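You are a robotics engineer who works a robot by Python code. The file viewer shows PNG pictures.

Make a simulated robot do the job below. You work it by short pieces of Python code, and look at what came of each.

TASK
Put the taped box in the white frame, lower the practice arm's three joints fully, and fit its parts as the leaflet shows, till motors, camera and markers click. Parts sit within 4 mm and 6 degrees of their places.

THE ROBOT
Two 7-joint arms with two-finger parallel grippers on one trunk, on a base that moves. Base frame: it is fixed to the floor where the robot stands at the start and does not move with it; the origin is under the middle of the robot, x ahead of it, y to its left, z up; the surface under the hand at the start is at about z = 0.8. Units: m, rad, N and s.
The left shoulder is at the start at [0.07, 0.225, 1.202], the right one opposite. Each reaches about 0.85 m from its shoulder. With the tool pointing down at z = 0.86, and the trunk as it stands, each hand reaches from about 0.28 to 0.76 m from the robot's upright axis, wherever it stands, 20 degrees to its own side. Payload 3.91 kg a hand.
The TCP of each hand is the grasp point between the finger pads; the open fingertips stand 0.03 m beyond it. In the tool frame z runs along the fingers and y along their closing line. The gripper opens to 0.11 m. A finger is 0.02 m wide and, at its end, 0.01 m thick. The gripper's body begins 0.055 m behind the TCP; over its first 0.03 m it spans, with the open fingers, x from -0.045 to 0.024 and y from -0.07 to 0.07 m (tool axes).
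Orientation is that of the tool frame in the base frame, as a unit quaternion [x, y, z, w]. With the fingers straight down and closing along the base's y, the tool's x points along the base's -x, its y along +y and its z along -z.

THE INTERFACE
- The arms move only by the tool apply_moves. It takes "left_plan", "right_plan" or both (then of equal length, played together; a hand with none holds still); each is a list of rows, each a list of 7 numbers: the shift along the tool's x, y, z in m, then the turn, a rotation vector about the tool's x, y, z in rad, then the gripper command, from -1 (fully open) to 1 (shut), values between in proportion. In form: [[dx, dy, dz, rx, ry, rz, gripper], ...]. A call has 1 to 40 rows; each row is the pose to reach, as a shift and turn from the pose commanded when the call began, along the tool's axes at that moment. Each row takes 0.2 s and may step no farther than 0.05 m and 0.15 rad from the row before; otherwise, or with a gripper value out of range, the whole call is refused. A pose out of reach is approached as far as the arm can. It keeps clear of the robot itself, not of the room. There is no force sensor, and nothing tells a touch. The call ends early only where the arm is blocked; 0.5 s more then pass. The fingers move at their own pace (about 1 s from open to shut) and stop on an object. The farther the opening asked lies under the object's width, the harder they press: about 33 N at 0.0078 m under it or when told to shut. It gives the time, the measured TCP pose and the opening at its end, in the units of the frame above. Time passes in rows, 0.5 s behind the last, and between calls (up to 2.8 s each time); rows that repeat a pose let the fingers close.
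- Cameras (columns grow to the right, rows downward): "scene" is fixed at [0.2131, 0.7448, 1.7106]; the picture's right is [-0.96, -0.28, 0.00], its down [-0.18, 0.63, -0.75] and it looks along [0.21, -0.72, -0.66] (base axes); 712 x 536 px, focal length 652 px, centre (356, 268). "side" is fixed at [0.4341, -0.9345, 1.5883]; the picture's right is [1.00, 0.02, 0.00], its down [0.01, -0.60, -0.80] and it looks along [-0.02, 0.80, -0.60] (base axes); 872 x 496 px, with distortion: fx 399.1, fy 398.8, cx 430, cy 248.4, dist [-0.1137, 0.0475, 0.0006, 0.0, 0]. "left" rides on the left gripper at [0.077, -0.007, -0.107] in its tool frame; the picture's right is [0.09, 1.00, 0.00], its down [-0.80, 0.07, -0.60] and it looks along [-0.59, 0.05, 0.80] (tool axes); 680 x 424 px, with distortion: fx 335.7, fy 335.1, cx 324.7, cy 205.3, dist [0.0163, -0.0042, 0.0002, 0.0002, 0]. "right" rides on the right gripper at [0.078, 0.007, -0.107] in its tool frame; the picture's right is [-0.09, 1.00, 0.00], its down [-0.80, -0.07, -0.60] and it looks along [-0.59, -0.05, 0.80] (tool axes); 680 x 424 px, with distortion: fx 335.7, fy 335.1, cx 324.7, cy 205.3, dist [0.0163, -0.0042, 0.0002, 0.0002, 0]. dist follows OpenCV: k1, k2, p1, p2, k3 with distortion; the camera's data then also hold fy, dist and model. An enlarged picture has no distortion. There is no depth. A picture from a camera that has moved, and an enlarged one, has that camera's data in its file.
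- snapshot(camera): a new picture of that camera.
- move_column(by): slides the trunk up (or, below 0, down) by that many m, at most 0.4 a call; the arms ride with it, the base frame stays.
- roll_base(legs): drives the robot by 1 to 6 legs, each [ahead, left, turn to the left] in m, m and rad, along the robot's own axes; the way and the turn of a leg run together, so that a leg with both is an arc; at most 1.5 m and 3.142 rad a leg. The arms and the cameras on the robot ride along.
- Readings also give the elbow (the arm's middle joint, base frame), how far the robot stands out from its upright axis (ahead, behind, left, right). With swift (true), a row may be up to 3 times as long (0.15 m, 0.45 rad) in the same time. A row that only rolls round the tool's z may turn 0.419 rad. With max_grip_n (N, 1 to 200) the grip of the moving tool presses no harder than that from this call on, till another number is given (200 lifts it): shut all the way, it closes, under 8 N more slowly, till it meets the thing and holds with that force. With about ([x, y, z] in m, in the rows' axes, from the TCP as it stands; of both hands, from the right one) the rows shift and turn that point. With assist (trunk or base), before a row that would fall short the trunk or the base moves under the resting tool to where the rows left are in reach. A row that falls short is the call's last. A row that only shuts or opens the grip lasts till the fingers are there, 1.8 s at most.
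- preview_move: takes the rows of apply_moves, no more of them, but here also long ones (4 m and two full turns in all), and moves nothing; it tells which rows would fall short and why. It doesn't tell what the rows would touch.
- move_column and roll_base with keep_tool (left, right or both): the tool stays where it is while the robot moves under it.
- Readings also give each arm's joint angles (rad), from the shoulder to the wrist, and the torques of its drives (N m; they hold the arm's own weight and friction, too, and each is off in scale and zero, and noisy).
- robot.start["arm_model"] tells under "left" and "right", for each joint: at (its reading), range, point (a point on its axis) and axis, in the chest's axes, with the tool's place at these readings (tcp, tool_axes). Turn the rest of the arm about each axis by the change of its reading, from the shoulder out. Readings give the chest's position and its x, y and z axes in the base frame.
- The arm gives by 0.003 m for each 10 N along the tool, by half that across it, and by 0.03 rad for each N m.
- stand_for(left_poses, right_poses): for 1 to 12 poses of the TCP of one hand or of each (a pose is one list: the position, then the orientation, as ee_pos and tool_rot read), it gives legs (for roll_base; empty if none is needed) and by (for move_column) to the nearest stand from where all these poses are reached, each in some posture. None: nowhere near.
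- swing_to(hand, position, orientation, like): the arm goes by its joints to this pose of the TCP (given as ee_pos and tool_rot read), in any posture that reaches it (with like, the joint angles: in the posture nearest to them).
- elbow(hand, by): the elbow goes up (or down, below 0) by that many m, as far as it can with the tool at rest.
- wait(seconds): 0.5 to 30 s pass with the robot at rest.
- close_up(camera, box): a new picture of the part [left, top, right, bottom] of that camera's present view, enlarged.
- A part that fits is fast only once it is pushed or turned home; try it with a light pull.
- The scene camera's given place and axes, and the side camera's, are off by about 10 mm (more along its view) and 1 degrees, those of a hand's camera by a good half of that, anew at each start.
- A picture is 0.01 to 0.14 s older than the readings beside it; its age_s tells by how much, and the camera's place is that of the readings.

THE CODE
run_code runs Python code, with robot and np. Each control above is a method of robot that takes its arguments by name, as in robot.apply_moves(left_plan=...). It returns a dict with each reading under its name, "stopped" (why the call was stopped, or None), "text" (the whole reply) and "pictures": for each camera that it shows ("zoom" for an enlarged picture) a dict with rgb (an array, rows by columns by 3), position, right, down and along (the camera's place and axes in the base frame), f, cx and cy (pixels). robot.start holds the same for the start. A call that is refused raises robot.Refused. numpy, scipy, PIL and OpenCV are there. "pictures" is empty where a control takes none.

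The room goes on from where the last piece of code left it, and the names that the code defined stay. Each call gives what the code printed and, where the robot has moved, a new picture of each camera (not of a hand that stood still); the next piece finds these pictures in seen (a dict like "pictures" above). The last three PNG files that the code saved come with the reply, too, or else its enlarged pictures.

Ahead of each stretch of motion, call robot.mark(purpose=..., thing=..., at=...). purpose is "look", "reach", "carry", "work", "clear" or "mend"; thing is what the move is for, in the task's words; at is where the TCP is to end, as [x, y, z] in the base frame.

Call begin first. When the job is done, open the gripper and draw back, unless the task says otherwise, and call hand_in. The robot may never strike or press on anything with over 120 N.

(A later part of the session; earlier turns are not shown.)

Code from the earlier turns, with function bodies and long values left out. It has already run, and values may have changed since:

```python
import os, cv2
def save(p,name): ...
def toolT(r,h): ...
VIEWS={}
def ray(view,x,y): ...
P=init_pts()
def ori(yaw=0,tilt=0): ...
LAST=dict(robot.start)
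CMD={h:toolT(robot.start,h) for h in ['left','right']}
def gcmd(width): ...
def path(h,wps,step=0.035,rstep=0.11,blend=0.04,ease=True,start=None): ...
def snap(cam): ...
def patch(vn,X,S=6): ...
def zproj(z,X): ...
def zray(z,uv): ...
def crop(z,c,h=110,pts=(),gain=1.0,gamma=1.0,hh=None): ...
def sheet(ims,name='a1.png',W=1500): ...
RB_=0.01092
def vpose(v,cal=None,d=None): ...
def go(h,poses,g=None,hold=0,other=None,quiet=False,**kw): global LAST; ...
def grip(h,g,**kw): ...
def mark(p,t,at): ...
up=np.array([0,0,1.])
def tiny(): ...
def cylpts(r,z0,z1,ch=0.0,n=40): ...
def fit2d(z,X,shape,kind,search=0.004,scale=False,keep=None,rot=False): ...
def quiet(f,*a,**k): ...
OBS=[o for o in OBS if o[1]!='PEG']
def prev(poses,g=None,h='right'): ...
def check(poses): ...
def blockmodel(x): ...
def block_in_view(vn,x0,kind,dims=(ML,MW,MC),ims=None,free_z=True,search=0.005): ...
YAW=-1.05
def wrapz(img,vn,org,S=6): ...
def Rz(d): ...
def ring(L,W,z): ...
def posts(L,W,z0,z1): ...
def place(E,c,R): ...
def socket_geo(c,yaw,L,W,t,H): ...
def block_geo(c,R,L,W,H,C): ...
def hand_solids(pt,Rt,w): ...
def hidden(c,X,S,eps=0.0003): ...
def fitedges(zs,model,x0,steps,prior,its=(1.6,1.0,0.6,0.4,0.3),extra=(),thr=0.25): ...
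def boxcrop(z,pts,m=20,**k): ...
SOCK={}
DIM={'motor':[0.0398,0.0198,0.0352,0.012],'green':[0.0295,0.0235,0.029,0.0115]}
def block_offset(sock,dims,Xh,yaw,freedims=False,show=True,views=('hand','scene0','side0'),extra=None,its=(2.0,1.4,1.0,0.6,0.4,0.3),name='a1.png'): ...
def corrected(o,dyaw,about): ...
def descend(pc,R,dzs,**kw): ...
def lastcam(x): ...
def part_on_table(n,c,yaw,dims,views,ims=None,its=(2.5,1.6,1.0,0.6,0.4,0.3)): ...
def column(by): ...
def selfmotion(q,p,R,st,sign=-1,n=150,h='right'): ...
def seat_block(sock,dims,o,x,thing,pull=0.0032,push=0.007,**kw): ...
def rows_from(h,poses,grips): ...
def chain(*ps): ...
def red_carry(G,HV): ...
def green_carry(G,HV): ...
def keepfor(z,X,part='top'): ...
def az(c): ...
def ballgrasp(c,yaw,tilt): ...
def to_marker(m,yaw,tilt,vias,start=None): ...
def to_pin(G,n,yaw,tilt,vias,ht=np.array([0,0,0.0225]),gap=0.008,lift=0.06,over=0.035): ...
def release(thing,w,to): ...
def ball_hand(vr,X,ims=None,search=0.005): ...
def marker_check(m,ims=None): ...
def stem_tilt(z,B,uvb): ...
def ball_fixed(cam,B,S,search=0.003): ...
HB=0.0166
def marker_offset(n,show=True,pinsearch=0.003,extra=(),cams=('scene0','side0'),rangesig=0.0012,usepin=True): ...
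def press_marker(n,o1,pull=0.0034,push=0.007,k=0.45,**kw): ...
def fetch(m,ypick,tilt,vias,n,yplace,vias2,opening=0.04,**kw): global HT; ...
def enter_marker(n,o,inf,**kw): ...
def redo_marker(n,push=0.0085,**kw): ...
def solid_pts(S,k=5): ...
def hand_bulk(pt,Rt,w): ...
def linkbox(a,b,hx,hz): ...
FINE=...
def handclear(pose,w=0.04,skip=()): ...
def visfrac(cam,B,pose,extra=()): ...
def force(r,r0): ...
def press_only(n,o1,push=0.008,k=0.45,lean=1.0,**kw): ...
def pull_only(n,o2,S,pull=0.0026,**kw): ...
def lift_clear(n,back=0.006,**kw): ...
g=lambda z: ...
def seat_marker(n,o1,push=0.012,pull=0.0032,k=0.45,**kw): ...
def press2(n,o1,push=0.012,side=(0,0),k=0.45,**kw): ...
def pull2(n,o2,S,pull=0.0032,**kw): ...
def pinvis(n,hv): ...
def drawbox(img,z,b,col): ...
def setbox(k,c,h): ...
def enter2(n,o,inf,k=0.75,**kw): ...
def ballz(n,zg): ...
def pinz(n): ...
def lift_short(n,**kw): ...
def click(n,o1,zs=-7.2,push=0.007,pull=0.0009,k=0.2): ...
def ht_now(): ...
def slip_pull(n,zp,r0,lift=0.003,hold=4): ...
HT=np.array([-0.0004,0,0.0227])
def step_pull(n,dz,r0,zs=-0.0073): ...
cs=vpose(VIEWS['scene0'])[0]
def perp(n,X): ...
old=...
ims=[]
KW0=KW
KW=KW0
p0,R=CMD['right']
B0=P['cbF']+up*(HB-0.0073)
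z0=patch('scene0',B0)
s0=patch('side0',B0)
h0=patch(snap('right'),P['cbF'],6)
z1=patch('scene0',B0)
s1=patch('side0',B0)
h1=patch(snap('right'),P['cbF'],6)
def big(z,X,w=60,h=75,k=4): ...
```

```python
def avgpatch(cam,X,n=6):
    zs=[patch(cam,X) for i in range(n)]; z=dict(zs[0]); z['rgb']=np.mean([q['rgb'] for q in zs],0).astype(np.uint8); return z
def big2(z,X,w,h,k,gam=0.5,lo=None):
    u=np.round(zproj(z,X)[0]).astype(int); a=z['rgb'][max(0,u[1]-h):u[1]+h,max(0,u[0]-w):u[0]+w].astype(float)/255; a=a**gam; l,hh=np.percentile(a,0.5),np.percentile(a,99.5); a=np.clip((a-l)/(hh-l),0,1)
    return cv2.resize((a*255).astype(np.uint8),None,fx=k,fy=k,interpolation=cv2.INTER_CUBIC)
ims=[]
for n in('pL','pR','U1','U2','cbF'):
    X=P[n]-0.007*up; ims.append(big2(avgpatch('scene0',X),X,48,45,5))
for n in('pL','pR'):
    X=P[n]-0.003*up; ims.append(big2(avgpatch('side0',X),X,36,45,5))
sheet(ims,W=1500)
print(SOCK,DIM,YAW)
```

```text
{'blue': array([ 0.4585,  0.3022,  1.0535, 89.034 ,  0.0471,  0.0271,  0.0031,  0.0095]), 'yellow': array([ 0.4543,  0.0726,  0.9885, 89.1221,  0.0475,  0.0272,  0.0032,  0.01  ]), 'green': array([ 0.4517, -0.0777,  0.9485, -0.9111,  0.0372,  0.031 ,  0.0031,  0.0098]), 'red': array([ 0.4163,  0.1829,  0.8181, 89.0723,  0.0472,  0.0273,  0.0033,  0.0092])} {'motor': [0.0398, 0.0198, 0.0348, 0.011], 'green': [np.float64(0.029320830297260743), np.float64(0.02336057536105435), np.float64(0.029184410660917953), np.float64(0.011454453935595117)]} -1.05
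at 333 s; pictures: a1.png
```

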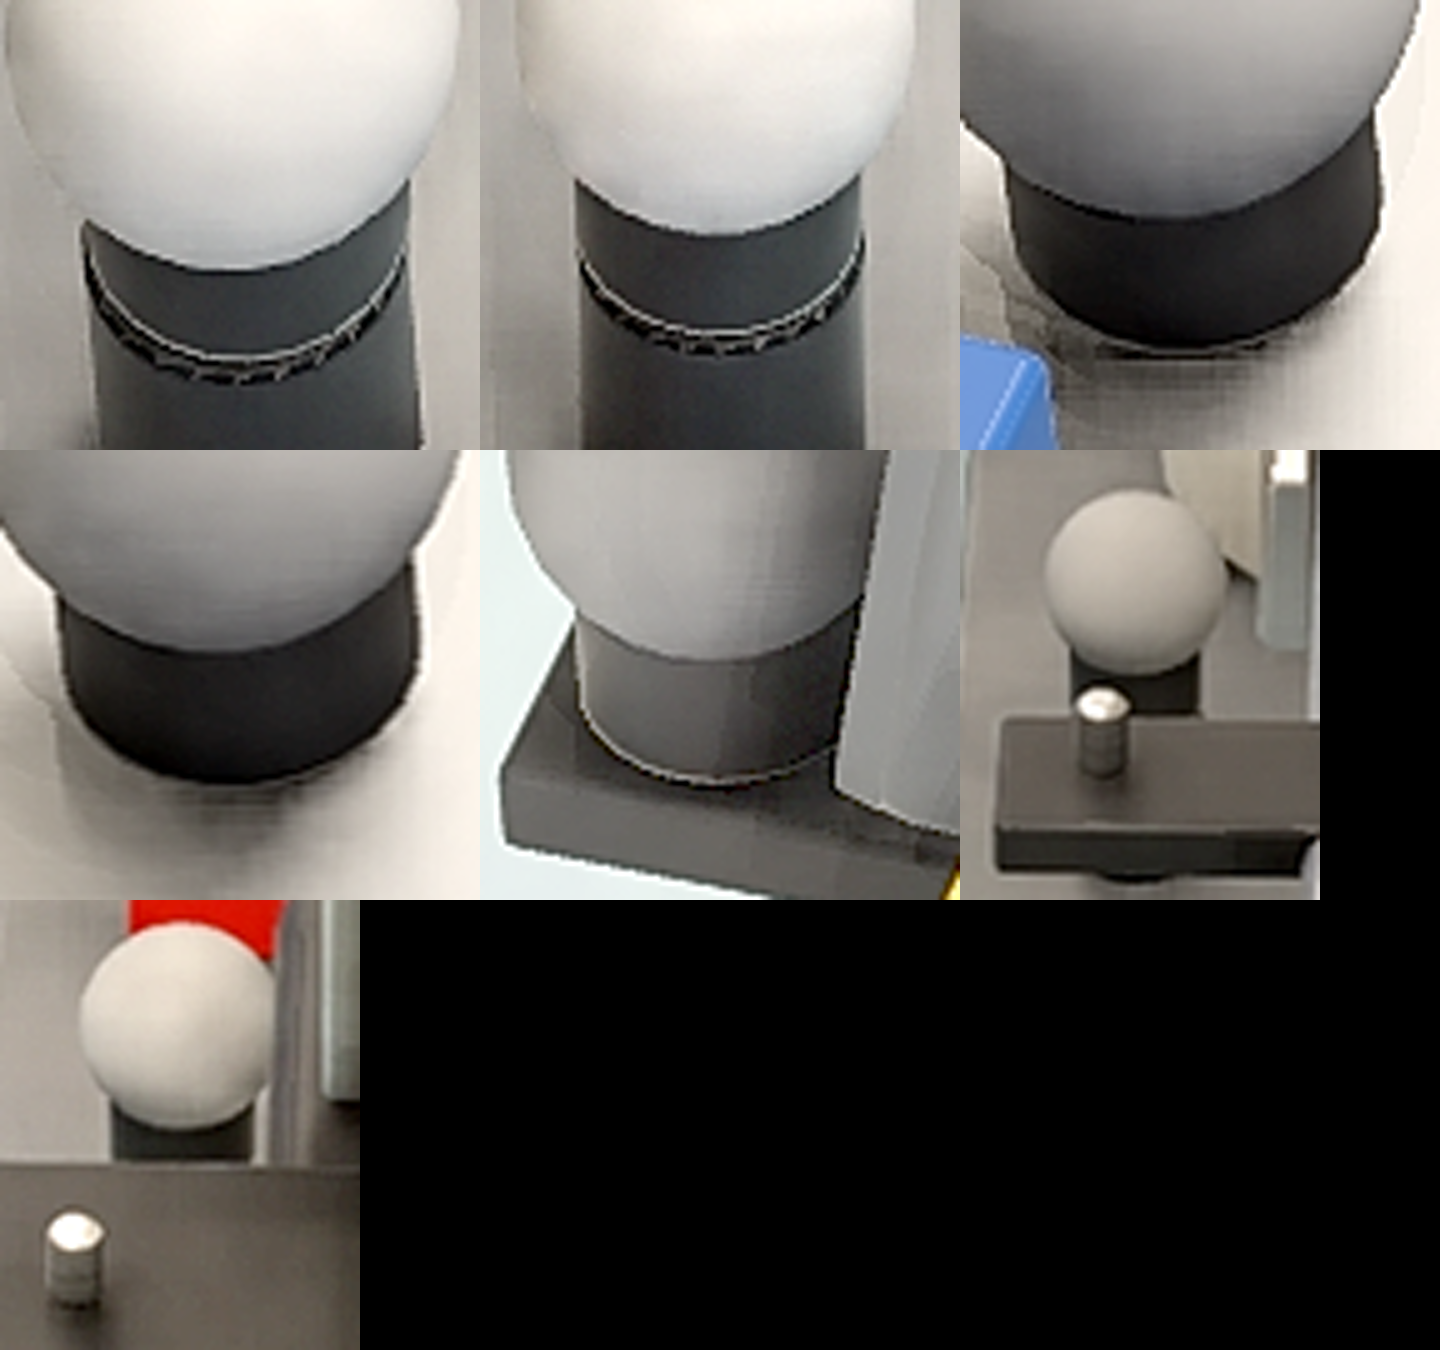

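```python
poses={'pL':(np.array([0.4053,0.2657,0.8638]),ori(45,28)),'pR':(np.array([0.3985,0.0904,0.8625]),ori(10,33)),'U2':(np.array([0.4569,0.1891,1.081]),ori(84,20)),'U1':(np.array([0.4578,0.2391,1.081]),ori(84,20)),'cbF':(np.array([0.492,0.0155,1.0163]),ori(72,19))}
for n,ps in poses.items():
    B0=P[n]+up*(HB-0.0073); bf=ball_fixed('scene0',B0,hand_bulk(*ps,0.0197)); c,d=zray(bf['z'],bf['uv']); 
    z=bf['z']; dd=(B0-cs)/np.linalg.norm(B0-cs); e1=np.cross(dd,up); e1/=np.linalg.norm(e1); e2=np.cross(dd,e1); t=np.arange(90)*2*np.pi/90; sh=RB_*(np.cos(t)[:,None]*e1+np.sin(t)[:,None]*e2)
    b=fit2d(z,B0,sh,'any',0.003,True); c2,d2=zray(z,b['uv'])
    print(n,'masked',perp(n,c+d*np.linalg.norm(B0-c)),round(bf['vis'],2),round(bf['inl'],2),'free radius',perp(n,c2+d2*np.linalg.norm(B0-c2)),'r %.2f'%(RB_*1000*(1+b['k'])),round(b['inl'],2), z['rgb'].shape, round(z['f'],1),round(z['cx'],2),round(z['cy'],2))
for o_ in OBS:
    if any(k in str(o_[:2]) for k in("'pL'","'pR'","'U1'","'U2'","'cbF'","'cbN'")): print(o_)
tiny()
```

```text
pL masked [ 0.38 -0.77] 0.37 0.8 free radius [ 0.34 -0.78] r 10.91 0.89 (536, 712, 3) 3900.7 526.5 -913.7
pR masked [-0.23 -0.7 ] 0.31 1.0 free radius [-0.26 -0.71] r 10.91 0.94 (536, 712, 3) 3882.7 314.3 -345.4
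U2 masked [ 0.06 -1.15] 0.49 0.98 free radius [ 0.1  -1.13] r 10.95 0.95 (536, 712, 3) 3882.7 653.8 -47.6
U1 masked [-0.08 -0.93] 0.48 0.95 free radius [-0.08 -0.94] r 10.95 0.95 (536, 712, 3) 3882.7 734.2 -214.4
cbF masked [ 0.22 -0.07] 0.43 1.0 free radius [ 0.18 -0.06] r 10.90 0.82 (536, 712, 3) 3882.7 552.5 279.9
('side0', 'pR', -0.003967259667585353, -0.018332915727052524, 1197.3000000000002)
('side0', 'pL', 0.0010440157019962054, -0.09308443998997745, 1197.3000000000002)
('left0', 'pR', 0.20851951146857314, -0.29609770628537385, 839.25)
('left0', 'pL', 0.5212987786714328, -0.26333035448316955, 839.25)
('right3', 'pL', np.float64(0.08060969515242379), np.float64(0.13063468265867065), 667.0)
('scene0', 'U1', np.float64(-0.09580036048022073), np.float64(0.1320815510497988), 3911.3999999999996)
('side0', 'U1', np.float64(0.03578267070029058), np.float64(-0.22618583885071195), 2394.6000000000004)
('scene0', 'U2', np.float64(-0.07505381124532101), np.float64(0.08941869711234791), 3911.3999999999996)
('side0', 'U2', np.float64(0.035429250538240704), np.float64(-0.2088864293491659), 2394.6000000000004)
('scene0', 'cbF', np.float64(-0.049207359811268246), np.float64(0.004514680729278602), 3911.3999999999996)
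('side0', 'cbF', np.float64(0.06904850596701423), np.float64(-0.08880122584772362), 2394.6000000000004)
('scene0', 'cbN', np.float64(0.02481662753921166), np.float64(0.018764323435359286), 3911.3999999999996)
('side0', 'cbN', np.float64(-0.002008292242167492), np.float64(-0.08993339442621552), 2394.6000000000004)
('scene0', 'pR', np.float64(0.011801675300153615), np.float64(0.16458211344766796), 3911.3999999999996)
('scene0', 'pL', np.float64(-0.042198737222547744), np.float64(0.3095840849700188), 3911.3999999999996)
at 333 s; pictures: t.png
```

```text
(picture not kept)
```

```python
for o_ in OBS:
    if o_[0]=='scene0' and o_[1] in('pL','pR','U1','U2','cbF','cbN','ppF','ppN'):
        n=o_[1]; c,d=ray('scene0',o_[2],o_[3]); X=c+d*np.linalg.norm(P[n]-c); print(n,'pin ray - P',perp(n,X+up*(HB-0.0073)))
for sock,dm in(('blue','motor'),('yellow','motor'),('red','motor'),('green','green')):
    sk=SOCK[sock]; dims=DIM[dm]; print(sock)
    for views in (('scene0','side0'),):
        try: o_,x_=block_offset(sock,dims,sk[:3]+up*(dims[2]-0.0088),sk[3],views=views,name='b_%s.png'%sock)
        except Exception as e: print('err',e)
from PIL import Image
sheet([np.array(Image.open('b_%s.png'%s).convert('RGB')) for s in('blue','yellow','red','green')],W=1500)
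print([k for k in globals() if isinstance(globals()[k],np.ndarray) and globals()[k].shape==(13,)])
```

```text
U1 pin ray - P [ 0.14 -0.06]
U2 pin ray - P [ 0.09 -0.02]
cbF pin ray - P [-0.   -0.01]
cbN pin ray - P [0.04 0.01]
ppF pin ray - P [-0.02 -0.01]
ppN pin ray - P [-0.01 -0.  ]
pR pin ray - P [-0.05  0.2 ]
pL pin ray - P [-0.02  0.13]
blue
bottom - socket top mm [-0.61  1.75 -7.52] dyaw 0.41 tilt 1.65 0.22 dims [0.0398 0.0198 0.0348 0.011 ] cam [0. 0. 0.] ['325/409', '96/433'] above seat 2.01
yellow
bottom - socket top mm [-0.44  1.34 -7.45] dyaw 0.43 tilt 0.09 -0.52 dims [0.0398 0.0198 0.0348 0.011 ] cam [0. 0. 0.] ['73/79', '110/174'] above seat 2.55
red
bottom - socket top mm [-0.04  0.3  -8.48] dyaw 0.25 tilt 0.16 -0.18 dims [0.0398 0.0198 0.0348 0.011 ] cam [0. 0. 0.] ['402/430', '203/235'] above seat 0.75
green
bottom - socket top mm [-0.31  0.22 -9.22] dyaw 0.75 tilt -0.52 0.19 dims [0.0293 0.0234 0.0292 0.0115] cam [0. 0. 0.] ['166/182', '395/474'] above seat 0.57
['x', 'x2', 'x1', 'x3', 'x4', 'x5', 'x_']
at 333 s; pictures: b_red.png, b_green.png, a1.png
```

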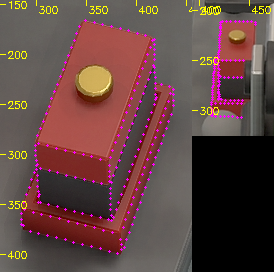

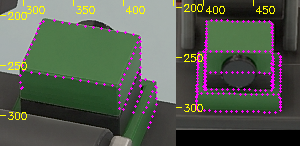

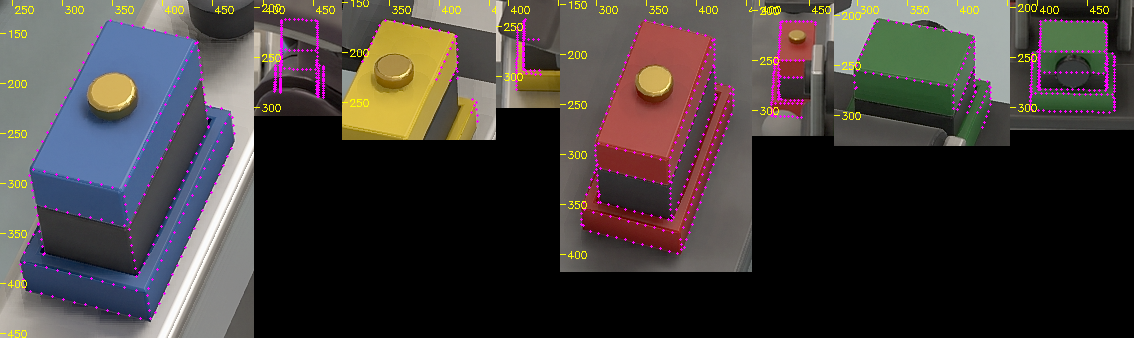

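```python
def rel(x):
    k=min(SOCK,key=lambda s:np.linalg.norm(SOCK[s][:2]-x[:2])); sk=SOCK[k]; top=x[:3]-sk[:3]-up*x[8]; d=(x[:3]-cs)/np.linalg.norm(x[:3]-cs)
    t0=top-d*top[1]/d[1]; return k,np.round(top*1000,2),'at y=0:',np.round(t0*1000,2),'h %.4f'%x[8],np.round(x[3:6],2)
for v in('x','x1','x2','x3','x4','x5'): print(v,*rel(globals()[v]))
for sock,dm in(('blue','motor'),('yellow','motor'),('red','motor'),('green','green')):
    sk=SOCK[sock]; dims=DIM[dm]
    o_,x_=quiet(block_offset,sock,dims,sk[:3]+up*(dims[2]-0.0088),sk[3],views=('scene0',),show=False); print('now',*rel(x_))
tiny()
```

```text
x green [-0.92 -0.13  5.24] at y=0: [-0.96  0.    5.35] h 0.0292 [-0.89 -0.65  0.12]
x1 blue [-0.38 -0.33 -4.19] at y=0: [-0.56  0.   -3.74] h 0.0348 [89.    0.14  0.33]
x2 blue [-0.07  0.06 -8.9 ] at y=0: [-0.04  0.   -8.98] h 0.0348 [88.85  0.18  0.45]
x3 green [-0.08  0.24 -9.38] at y=0: [-0.02 -0.   -9.59] h 0.0292 [-1.07 -0.48  0.35]
x4 yellow [-0.05 -0.26 -8.79] at y=0: [-0.14  0.   -8.53] h 0.0348 [88.63  0.19 -0.52]
x5 green [-0.15 -0.27 -8.78] at y=0: [-0.22  0.   -8.55] h 0.0292 [-0.38  0.32  0.52]
now blue [  1.67  -3.4  -13.25] at y=0: [-0.16  0.   -8.55] h 0.0348 [89.04  1.17 -0.11]
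now yellow [-0.41  0.35 -8.35] at y=0: [-0.29  0.   -8.7 ] h 0.0348 [89.37  0.08 -0.67]
now red [  0.36  -1.28 -10.65] at y=0: [-0.08  0.   -8.71] h 0.0348 [89.4   0.26 -0.24]
now green [-1.31  4.53 -5.61] at y=0: [-0.04  0.   -9.59] h 0.0292 [-0.41 -1.   -0.41]
at 333 s; pictures: t.png
```

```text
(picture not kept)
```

```python
FINE['mkcbF']=(P['cbF']+0.008*up,np.array([0.011,0.011,0.014]),np.eye(3))
p0,R=CMD['right']; RU=ori(84,20); GU2=(np.array([0.4569,0.1891,1.0820]),RU)
pa=path('right',[(p0+[-0.002,-0.008,0.05],R),(np.array([0.472,0.08,1.115]),ori(80,20)),(GU2[0]+[-0.001,-0.012,0.04],RU),GU2],step=0.035,rstep=0.12,blend=0.018)
prev(pa); check(pa); print([handclear(p,0.034,skip=('mkcbF','mkU2','bar'))[0] for p in pa])
mark('mend','marker',GU2[0]); go('right',pa)
KW=dict(extra=[]); P['tmp']=P['U2']+up*(HB-0.0058); HT=marker_check('tmp'); print('U2',ballz('U2',-0.0058),'cbF',ballz('cbF',-0.0073))
z=patch(snap('right'),P['U2'],6); save(np.clip(255*(z['rgb']/255.)**0.5,0,255).astype(np.uint8),'a2.png')
```

```text
min margin 0.22 max err 0.0000 min clear 0.073 elbow [ 1.19  0.92 -1.44  1.89 -1.11 -0.28  1.56]
[0.012, 0.029, 0.039, 0.058, 0.052, 0.037, 0.03, 0.017, 0.004]
right t 335.2 pos [0.4555 0.1904 1.0814] err mm [-1.4  1.3 -0.6] rot [-0.4 -0.2 -0.2] w 0.0345 q [ 1.01  0.9  -1.22  1.9  -1.21 -0.36  1.53] elb [ 0.45 -0.19  1.33]
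tmp seen off map by [-0.8  0.1  1. ] inl 0.96 in tool [-0.0006 -0.0004  0.0216]
Traceback (most recent call last):
  File "code151", line 6, in <module>
    KW=dict(extra=[]); P['tmp']=P['U2']+up*(HB-0.0058); HT=marker_check('tmp'); print('U2',ballz('U2',-0.0058),'cbF',ballz('cbF',-0.0073))
                                                                                                                     ~~~~~^^^^^^^^^^^^^^^
  File "code131", line 2, in ballz
    pt,Rt=toolT(LAST,'right'); S=hand_bulk(pt,Rt,LAST['right_grip_width'])+KW.get('extra',[]); bf=ball_fixed('scene0',P[n]+up*(HB+zg),S,0.003); c,d=zray(bf['z'],bf['uv'])
                                                                                                                                                         ~~^^^^^
TypeError: 'NoneType' object is not subscriptable
at 335 s; pictures: scene, right, side, 1257_zoom.png, 1258_zoom.png, 1259_zoom.png
```

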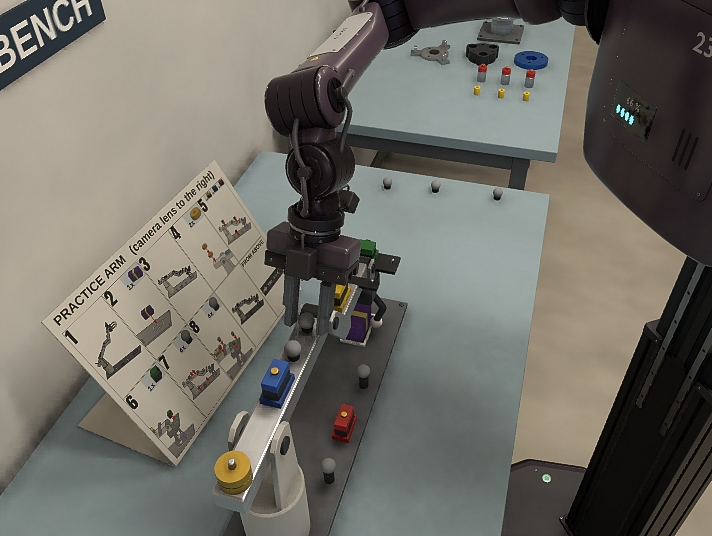

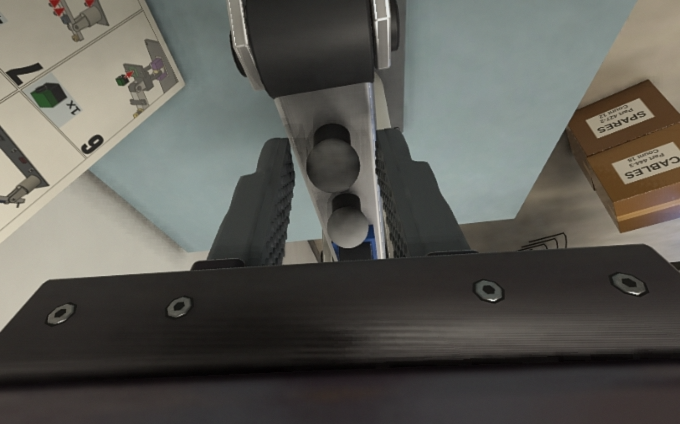

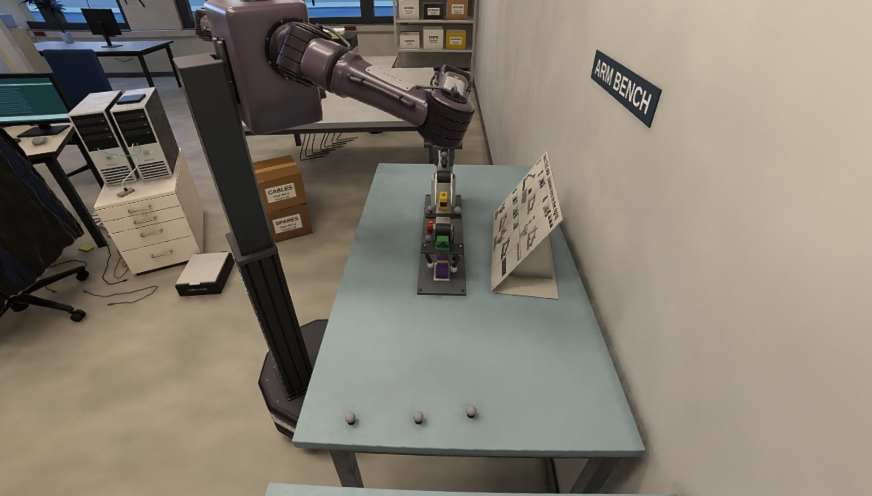

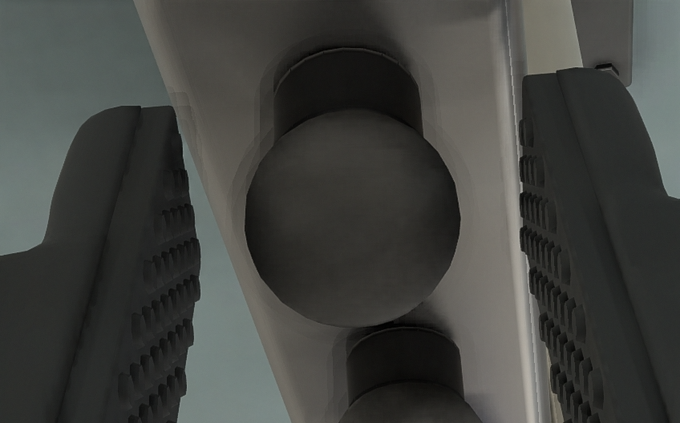

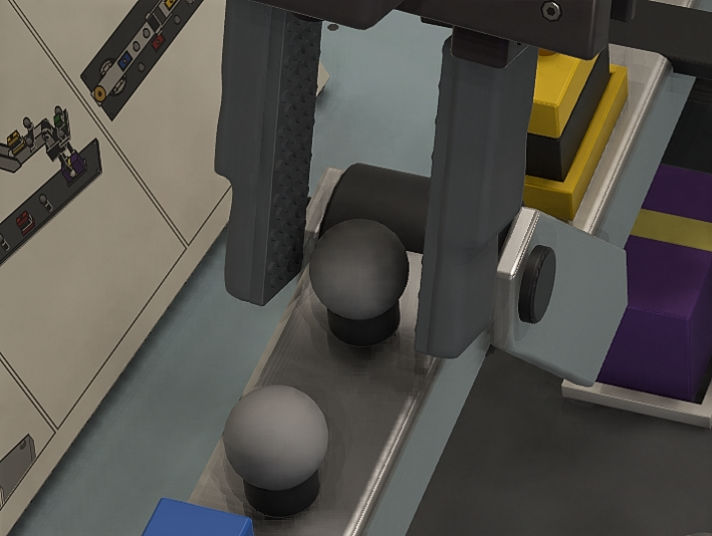

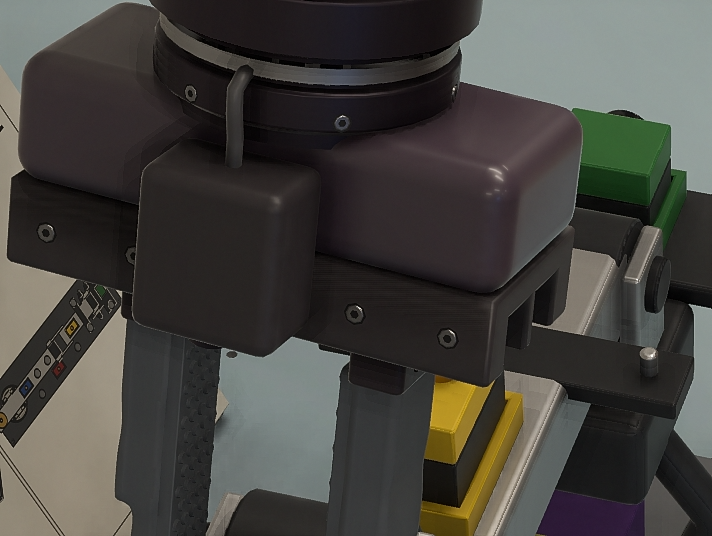

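```python
B0=P['cbF']+up*(HB-0.0073); s2=patch('side0',B0); c=vpose(VIEWS['side0'])[0]; dd=(B0-c)/np.linalg.norm(B0-c); e1=np.cross(dd,up); e1/=np.linalg.norm(e1); e2=np.cross(dd,e1); t=np.arange(90)*2*np.pi/90; sh=RB_*(np.cos(t)[:,None]*e1+np.sin(t)[:,None]*e2)
for z in(s1,s2): b=fit2d(z,B0,sh,'any',0.003); print('cbF side',b['d'],b['inl'])
def repress(n,z0,push=0.0045,pull=0.0006,seat=0.0015):
    r=grip('right',1,quiet=True); assert 0.018<r['right_grip_width']<0.023; r0=LAST; zg=ballz(n,z0/1000)
    p0,R=CMD['right']; p=p0-seat*up; mark('work','marker',p)
    descend(p,R,[0,push*.5,push],quiet=True); zp=ballz(n,-0.0073); F=force(LAST,r0)[0]; print('rest',z0,'gripped',zg,'pressed',zp,F)
    descend(p,R,[push*.45,push*.12,-pull*.5,-pull],quiet=True); z3=ballz(n,-0.0073); print('pulled',z3,force(LAST,r0)[0])
    z=patch(snap('right'),P[n],6); save(np.clip(255*(z['rgb']/255.)**0.5,0,255).astype(np.uint8),'a2.png'); return p,r0,zp,z3
z0=ballz('U2',-0.0058)[0]; CL=repress('U2',z0)
```

```text
cbF side [-0.2182  0.034 ] 0.9416666666666667
cbF side [-0.1585  0.1269] 0.9583333333333334
rest -5.67 gripped (np.float64(-5.03), 0.88) pressed (np.float64(-6.56), 0.91) [-1.9 -1.6 -8.2]
pulled (np.float64(-6.64), 0.93) [-1.4 -0.7  0.2]
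at 338 s; pictures: scene, right, side, a2.png
```

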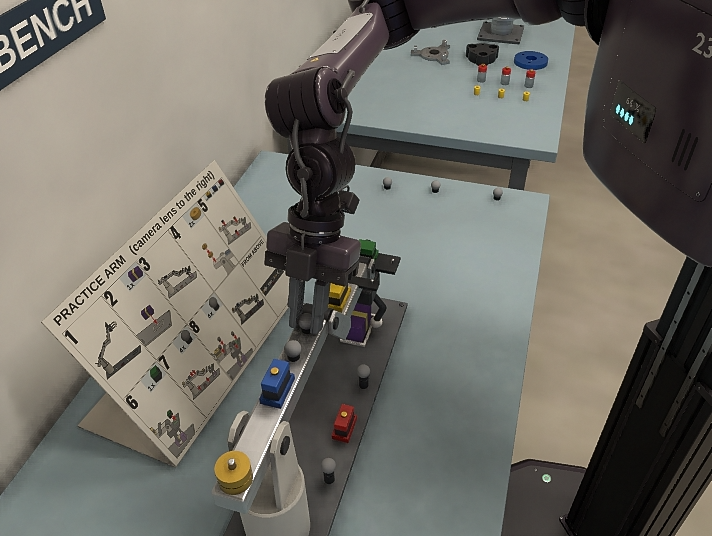

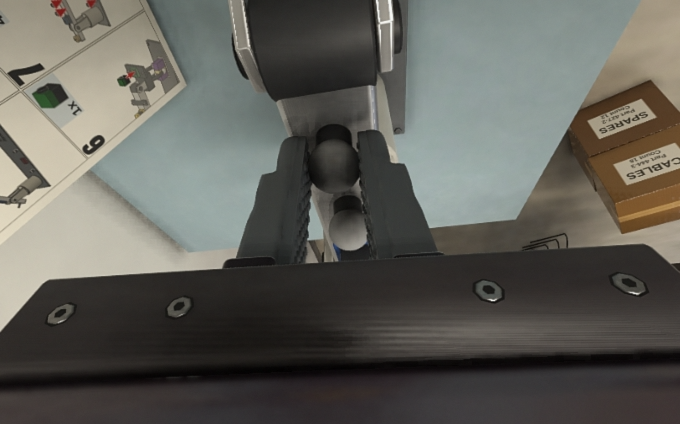

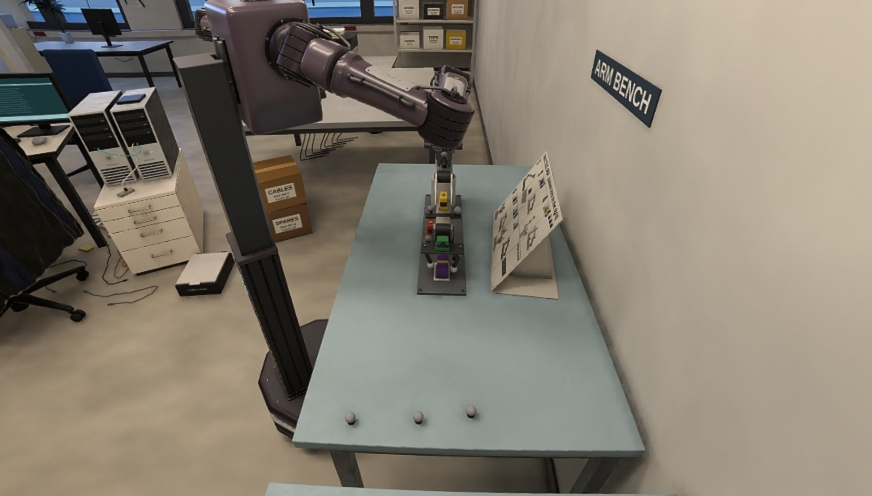

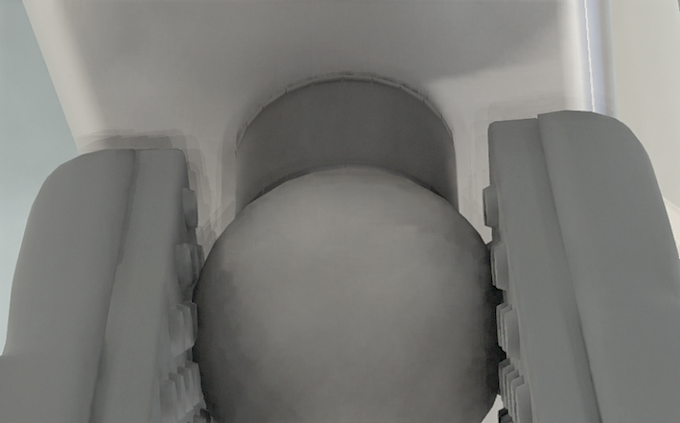

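```python
def let_go(n,to,w=0.034,down=0.0004):
    p0,R=CMD['right']; mark('clear','marker',to); go('right',[(p0-down*up,R)],quiet=True) if down>0.0006 else None; grip('right',gcmd(w),quiet=True); z=ballz(n,-0.007); print(n,'after letting go',z); return z
let_go('U2',CMD['right'][0]+[0,0.01,0.03]); tiny()
```

```text
U2 after letting go (np.float64(-6.75), 0.96)
at 339 s; pictures: scene, right, side, t.png
```

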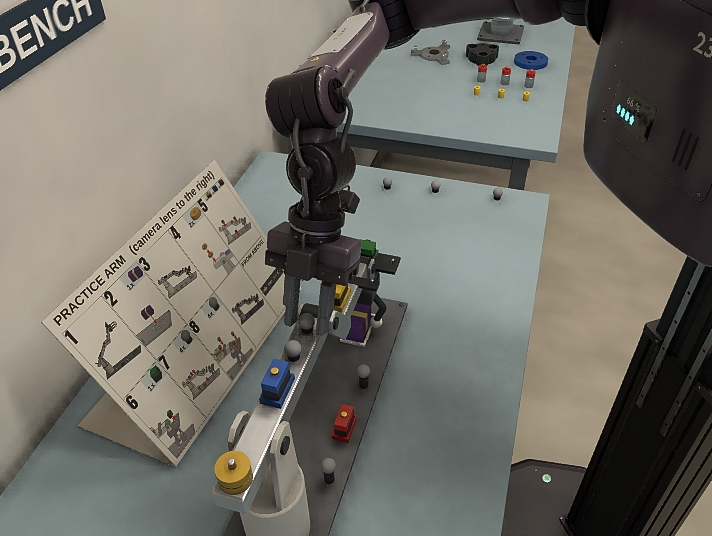

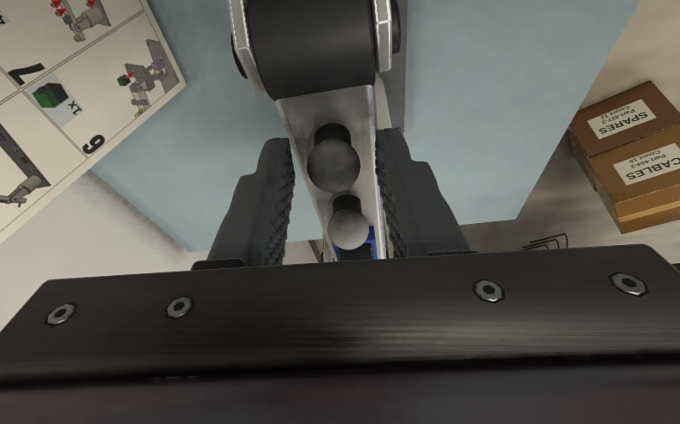

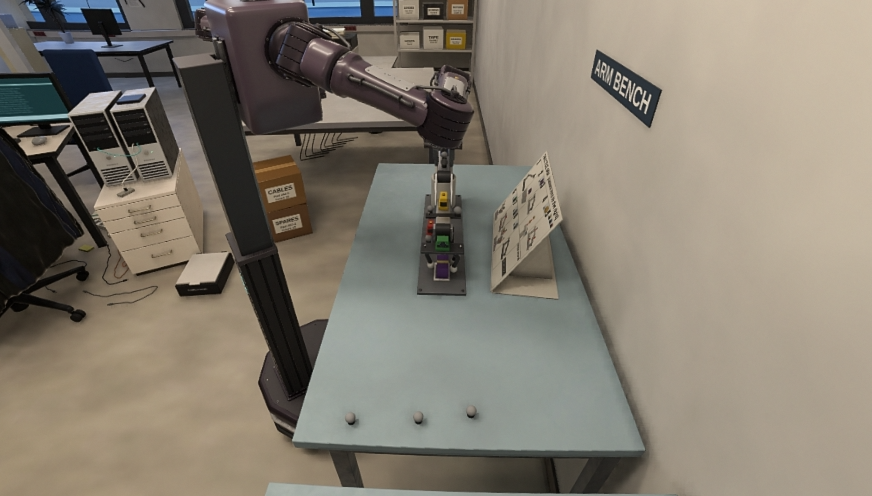

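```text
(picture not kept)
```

```python
def repress(n,z0,push=0.005,pull=0.0011):
    r=grip('right',1,quiet=True); assert 0.018<r['right_grip_width']<0.023; r0=LAST; zg=ballz(n,z0/1000)
    p0,R=CMD['right']; p=p0-up*float(np.clip(zg[0]-z0+1.2,0.5,2.5))/1000; mark('work','marker',p)
    descend(p,R,[0,push*.5,push],quiet=True); zp=ballz(n,(z0-1.2)/1000); F=force(LAST,r0)[0]; print('rest',z0,'gripped',zg,'pressed',zp,F)
    p=p0-up*float(np.clip(zg[0]-zp[0],0.3,2.8))/1000
    descend(p,R,[push*.45,push*.1,-pull*.6,-pull],quiet=True); z3=ballz(n,zp[0]/1000); print('pulled',z3,force(LAST,r0)[0])
    z=patch(snap('right'),P[n],6); save(np.clip(255*(z['rgb']/255.)**0.5,0,255).astype(np.uint8),'a2.png'); return p,r0,zp,z3
def approach_check(n,z0):
    global HT
    P['tmp']=P[n]+up*(HB+z0/1000); HT=marker_check('tmp')
    if abs(HT[1])>0.0011:
        p0,R=CMD['right']; go('right',[(p0+R[:,1]*HT[1]*0.9,R)],quiet=True); HT=marker_check('tmp')
z0=ballz('U1',-0.0058)[0]; print('U1 rest',z0)
p0,R=CMD['right']; GU1=(np.array([0.4569+0.0009+0.0002,0.1891+0.05,1.0822]),RU)
pa=path('right',[((p0+GU1[0])/2+0.006*up,R),GU1],step=0.02,blend=0.01); prev(pa); print([handclear(p,0.034,skip=('mkU1','mkU2'))[0] for p in pa])
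mark('mend','marker',GU1[0]); go('right',pa); approach_check('U1',z0)
CL=repress('U1',z0)
```

```text
U1 rest -5.83
[0.006, 0.008, 0.006, 0.004]
right t 340.1 pos [0.4565 0.2398 1.0824] err mm [-1.5  0.7  0.2] rot [-2.  -4.7  1.9] w 0.0346 q [ 1.06  0.74 -1.23  1.76 -1.25 -0.39  1.54] elb [ 0.45 -0.14  1.32]
tmp seen off map by [-1.2  1.2  1.8] inl 0.91 in tool [-0.0009  0.0008  0.0225]
rest -5.83 gripped (np.float64(-5.05), 0.96) pressed (np.float64(-6.14), 0.85) [  0.4   2.3 -14. ]
pulled (np.float64(-6.24), 0.77) [-2.4  0.   0.3]
at 343 s; pictures: scene, right, side, a2.png
```

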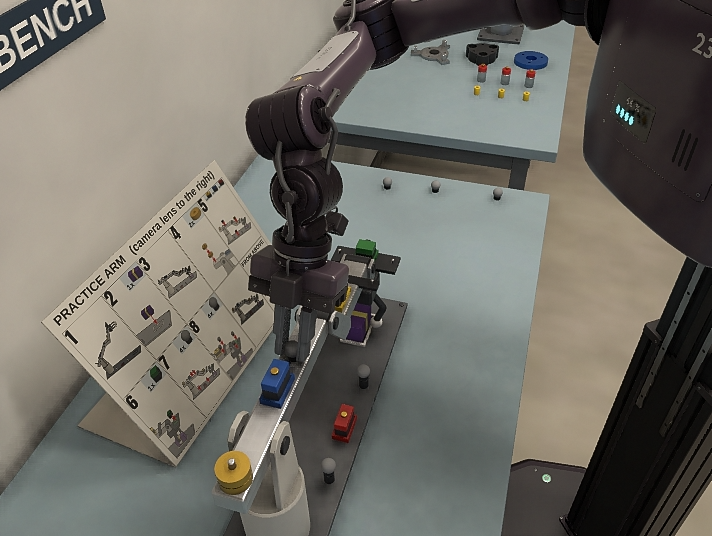

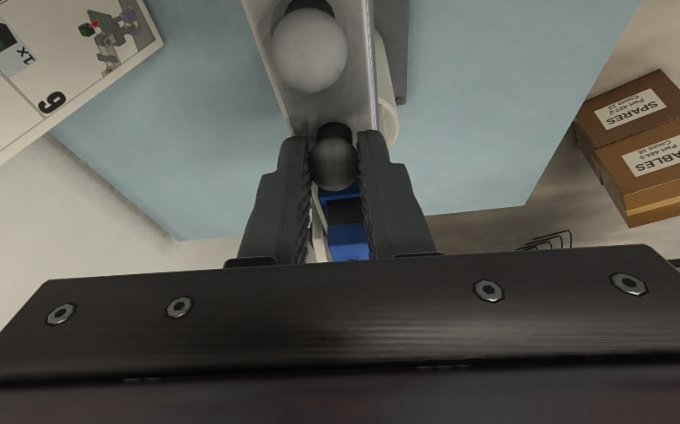

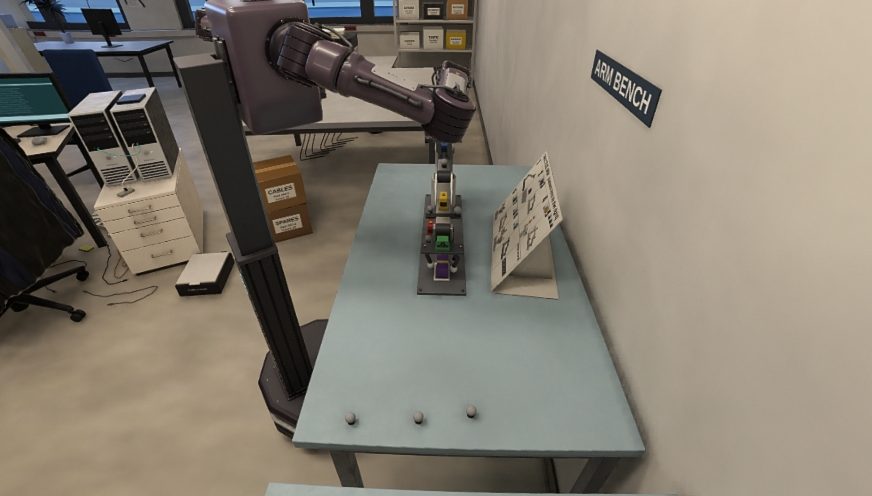

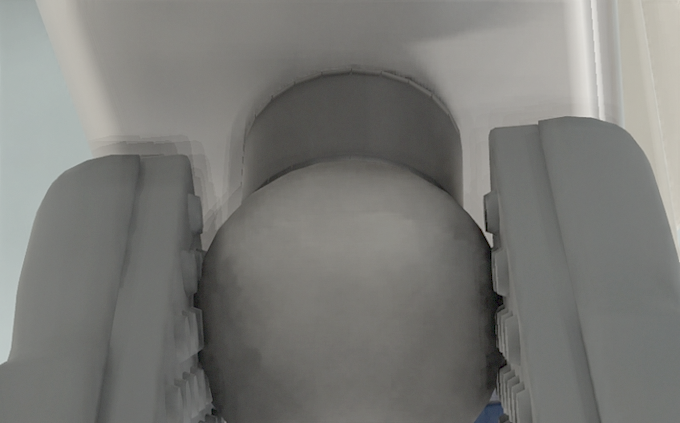

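```python
z3,F=step_pull('U1',0.0008,CL[1],zs=-0.0063)
if z3[0]<CL[2][0]+0.3:
    p0,R=CMD['right']; mark('clear','marker',p0+[0,-0.01,0.04]); go('right',[(p0-0.0013*up,R)],quiet=True); grip('right',gcmd(0.034),quiet=True); print('after',ballz('U1',-0.0068))
tiny()
```

```text
cmd z 1.0830 ball (np.float64(-2.89), 0.9) force [-0.5  1.7 -0.3] [-0.21 -0.12  0.2  -0.03 -0.02 -0.02 -0.08]
at 344 s; pictures: scene, right, side, t.png
```

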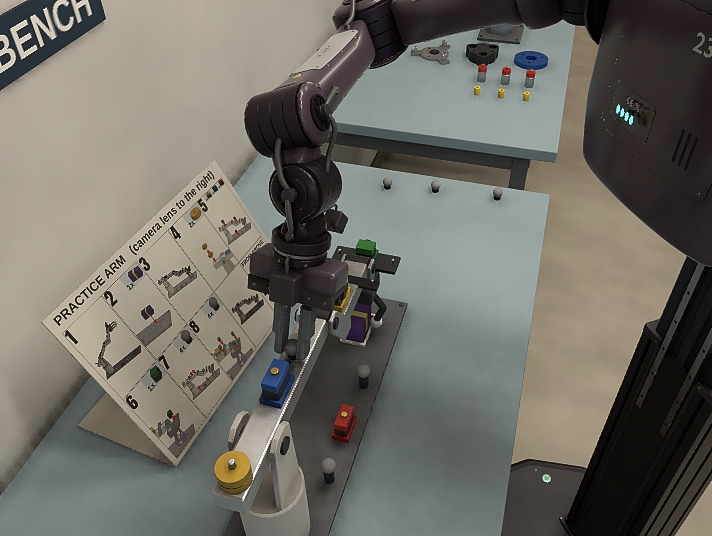

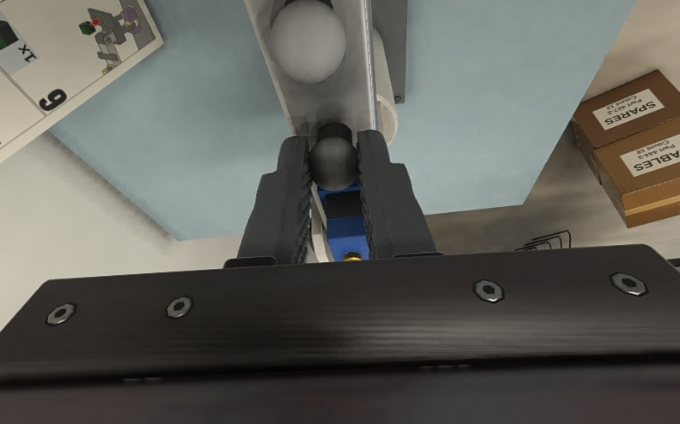

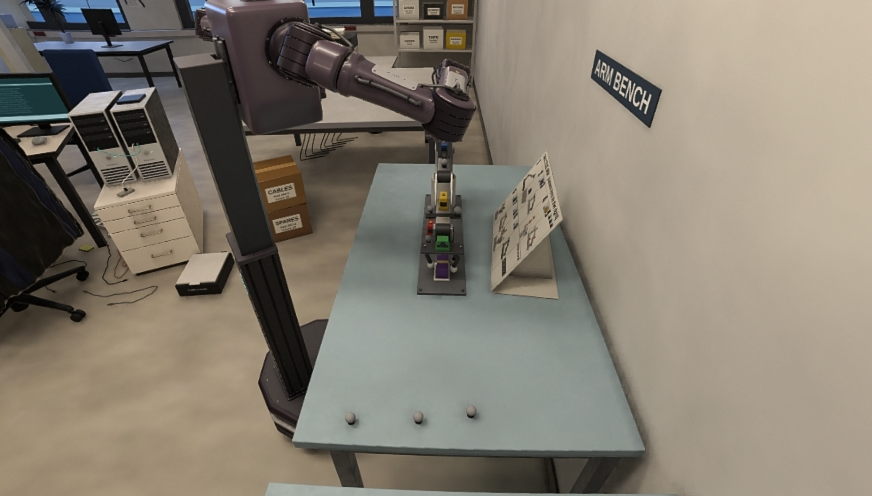

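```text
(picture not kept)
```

```python
p0,R=CMD['right']; p=np.array([p0[0],p0[1]+0.0002,1.0805]); r0=LAST
mark('mend','marker',p); descend(p0,R,[-0.0012,-0.0024,-0.001],quiet=True) if False else None
go('right',[(p0+0.0015*up,R),(p0+0.0024*up,R),(p0+0.001*up,R),(p+0.0005*up,R),(p-0.0025*up,R),(p-0.005*up,R)],quiet=True)
zp=ballz('U1',-0.0063); print('pressed',zp,force(LAST,r0)[0])
if zp[0]<-5.9:
    mark('work','marker',p); descend(p,R,[0.002,0.0003,-0.0007],quiet=True); z3=ballz('U1',-0.0063); print('pulled',z3,force(LAST,r0)[0])
    if z3[0]<zp[0]+0.3:
        mark('clear','marker',p+[0,-0.01,0.04]); go('right',[(p-0.0002*up,R)]*1,gcmd(0.034),hold=3,quiet=True); print(LAST['right_grip_width'],'after',ballz('U1',-0.0068))
z=patch(snap('right'),P['U1'],6); save(np.clip(255*(z['rgb']/255.)**0.5,0,255).astype(np.uint8),'a2.png')
```

```text
pressed (np.float64(-6.31), 0.87) [  0.7   0.3 -10.2]
pulled (np.float64(-6.38), 0.89) [ 0.3 -2.9  4.9]
0.0345 after (np.float64(-6.79), 0.97)
at 348 s; pictures: scene, right, side, a2.png
```

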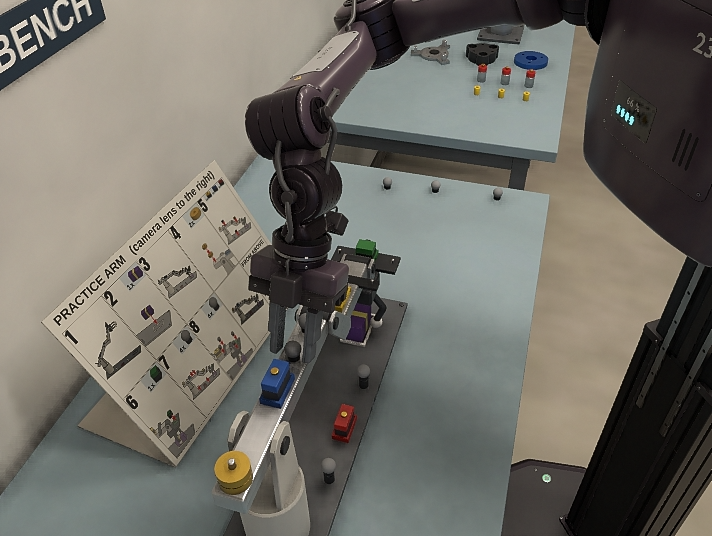

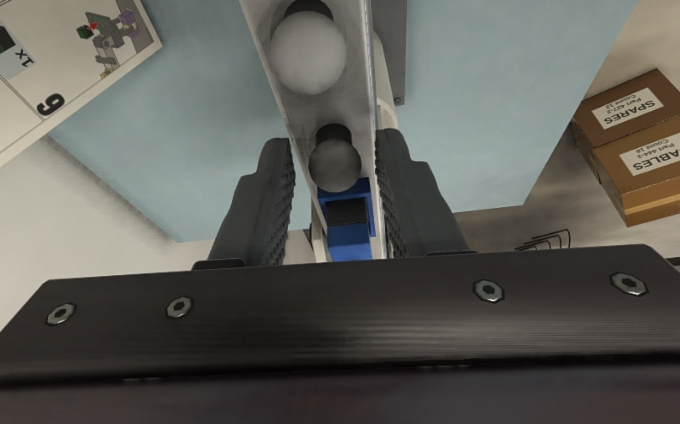

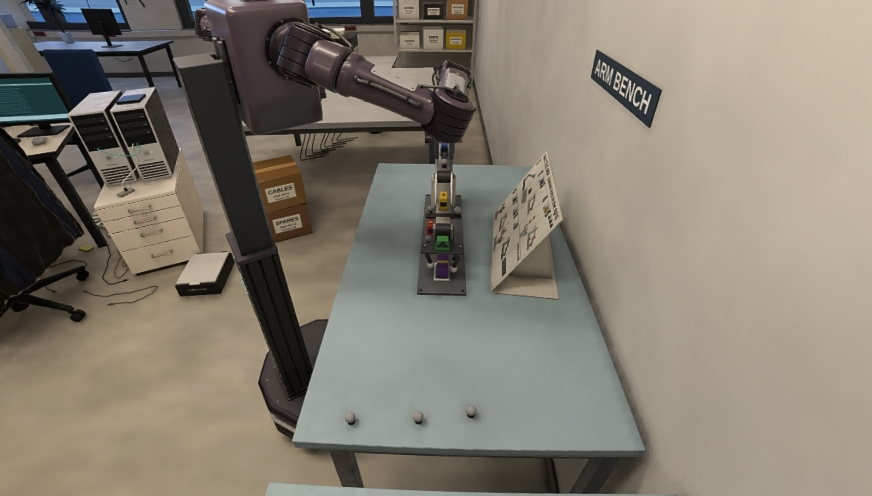

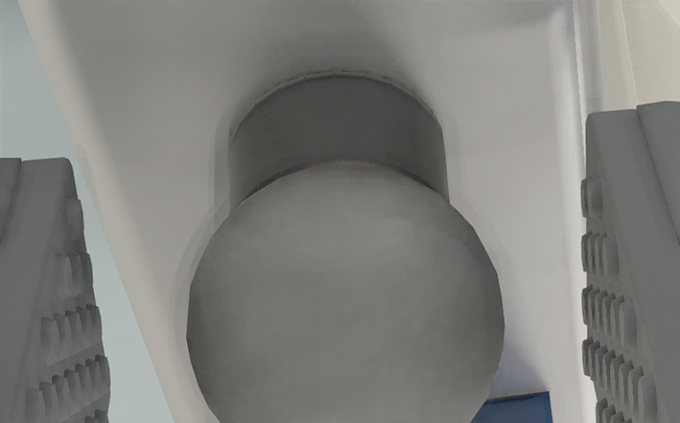

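```python
p0,R=CMD['right']; RL=ori(45,28); GL=(np.array([0.4060,0.2655,0.8660]),RL)
pa=path('right',[(p0+[-0.001,-0.008,0.04],R),(np.array([0.375,0.215,1.105]),ori(75,22)),(np.array([0.335,0.205,1.0]),ori(58,26)),(np.array([0.345,0.21,0.905]),RL),(GL[0]-RL[:,2]*0.026+[-0.004,-0.004,0],RL),GL],step=0.038,rstep=0.12,blend=0.018)
print([handclear(p,0.034,skip=('mkU1','mkL')) for p in pa]); check(pa); prev(pa)
assert min(handclear(p,0.034,skip=('mkU1','mkL'))[0] for p in pa)>0.008
z0=ballz('pL',-0.0058)[0]; print('pL rest',z0); tiny()
```

```text
[(0.023, 'mkU2'), (0.02, 'mkU2'), (0.014, 'mkU2'), (0.037, 'mkU2'), (0.037, 'elb'), (0.042, 'elb'), (0.041, 'elb'), (0.042, 'elb'), (0.044, 'elb'), (0.033, 'red'), (0.02, 'red'), (0.024, 'col'), (0.016, 'col')]
min margin 0.23 max err 0.0000 min clear 0.012 elbow [ 0.83  0.45 -1.71  1.38 -0.38 -0.77  1.85]
pL rest -5.79
at 348 s; pictures: scene, side, t.png
```

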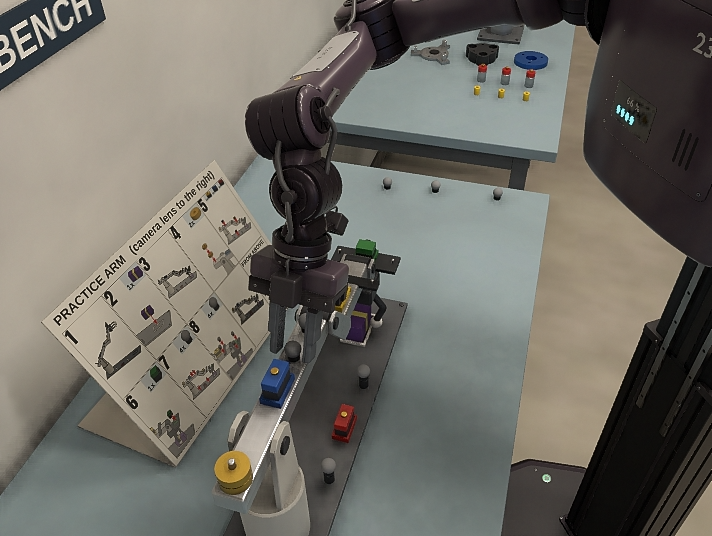

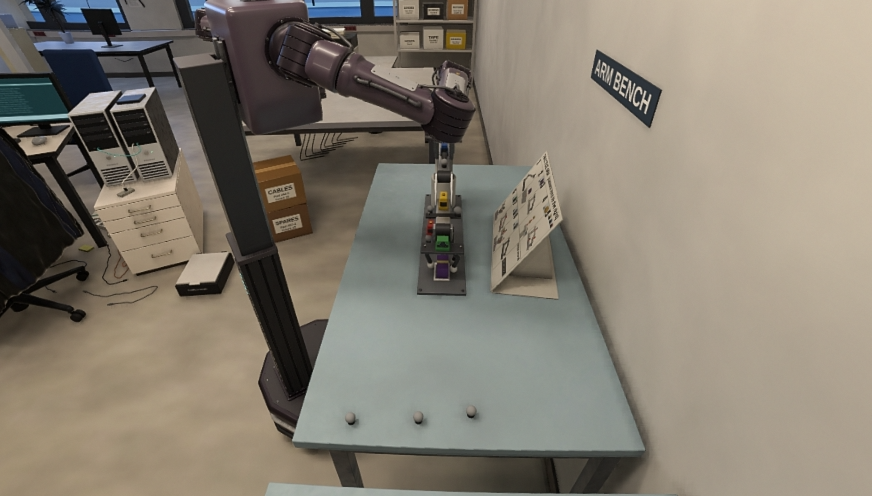

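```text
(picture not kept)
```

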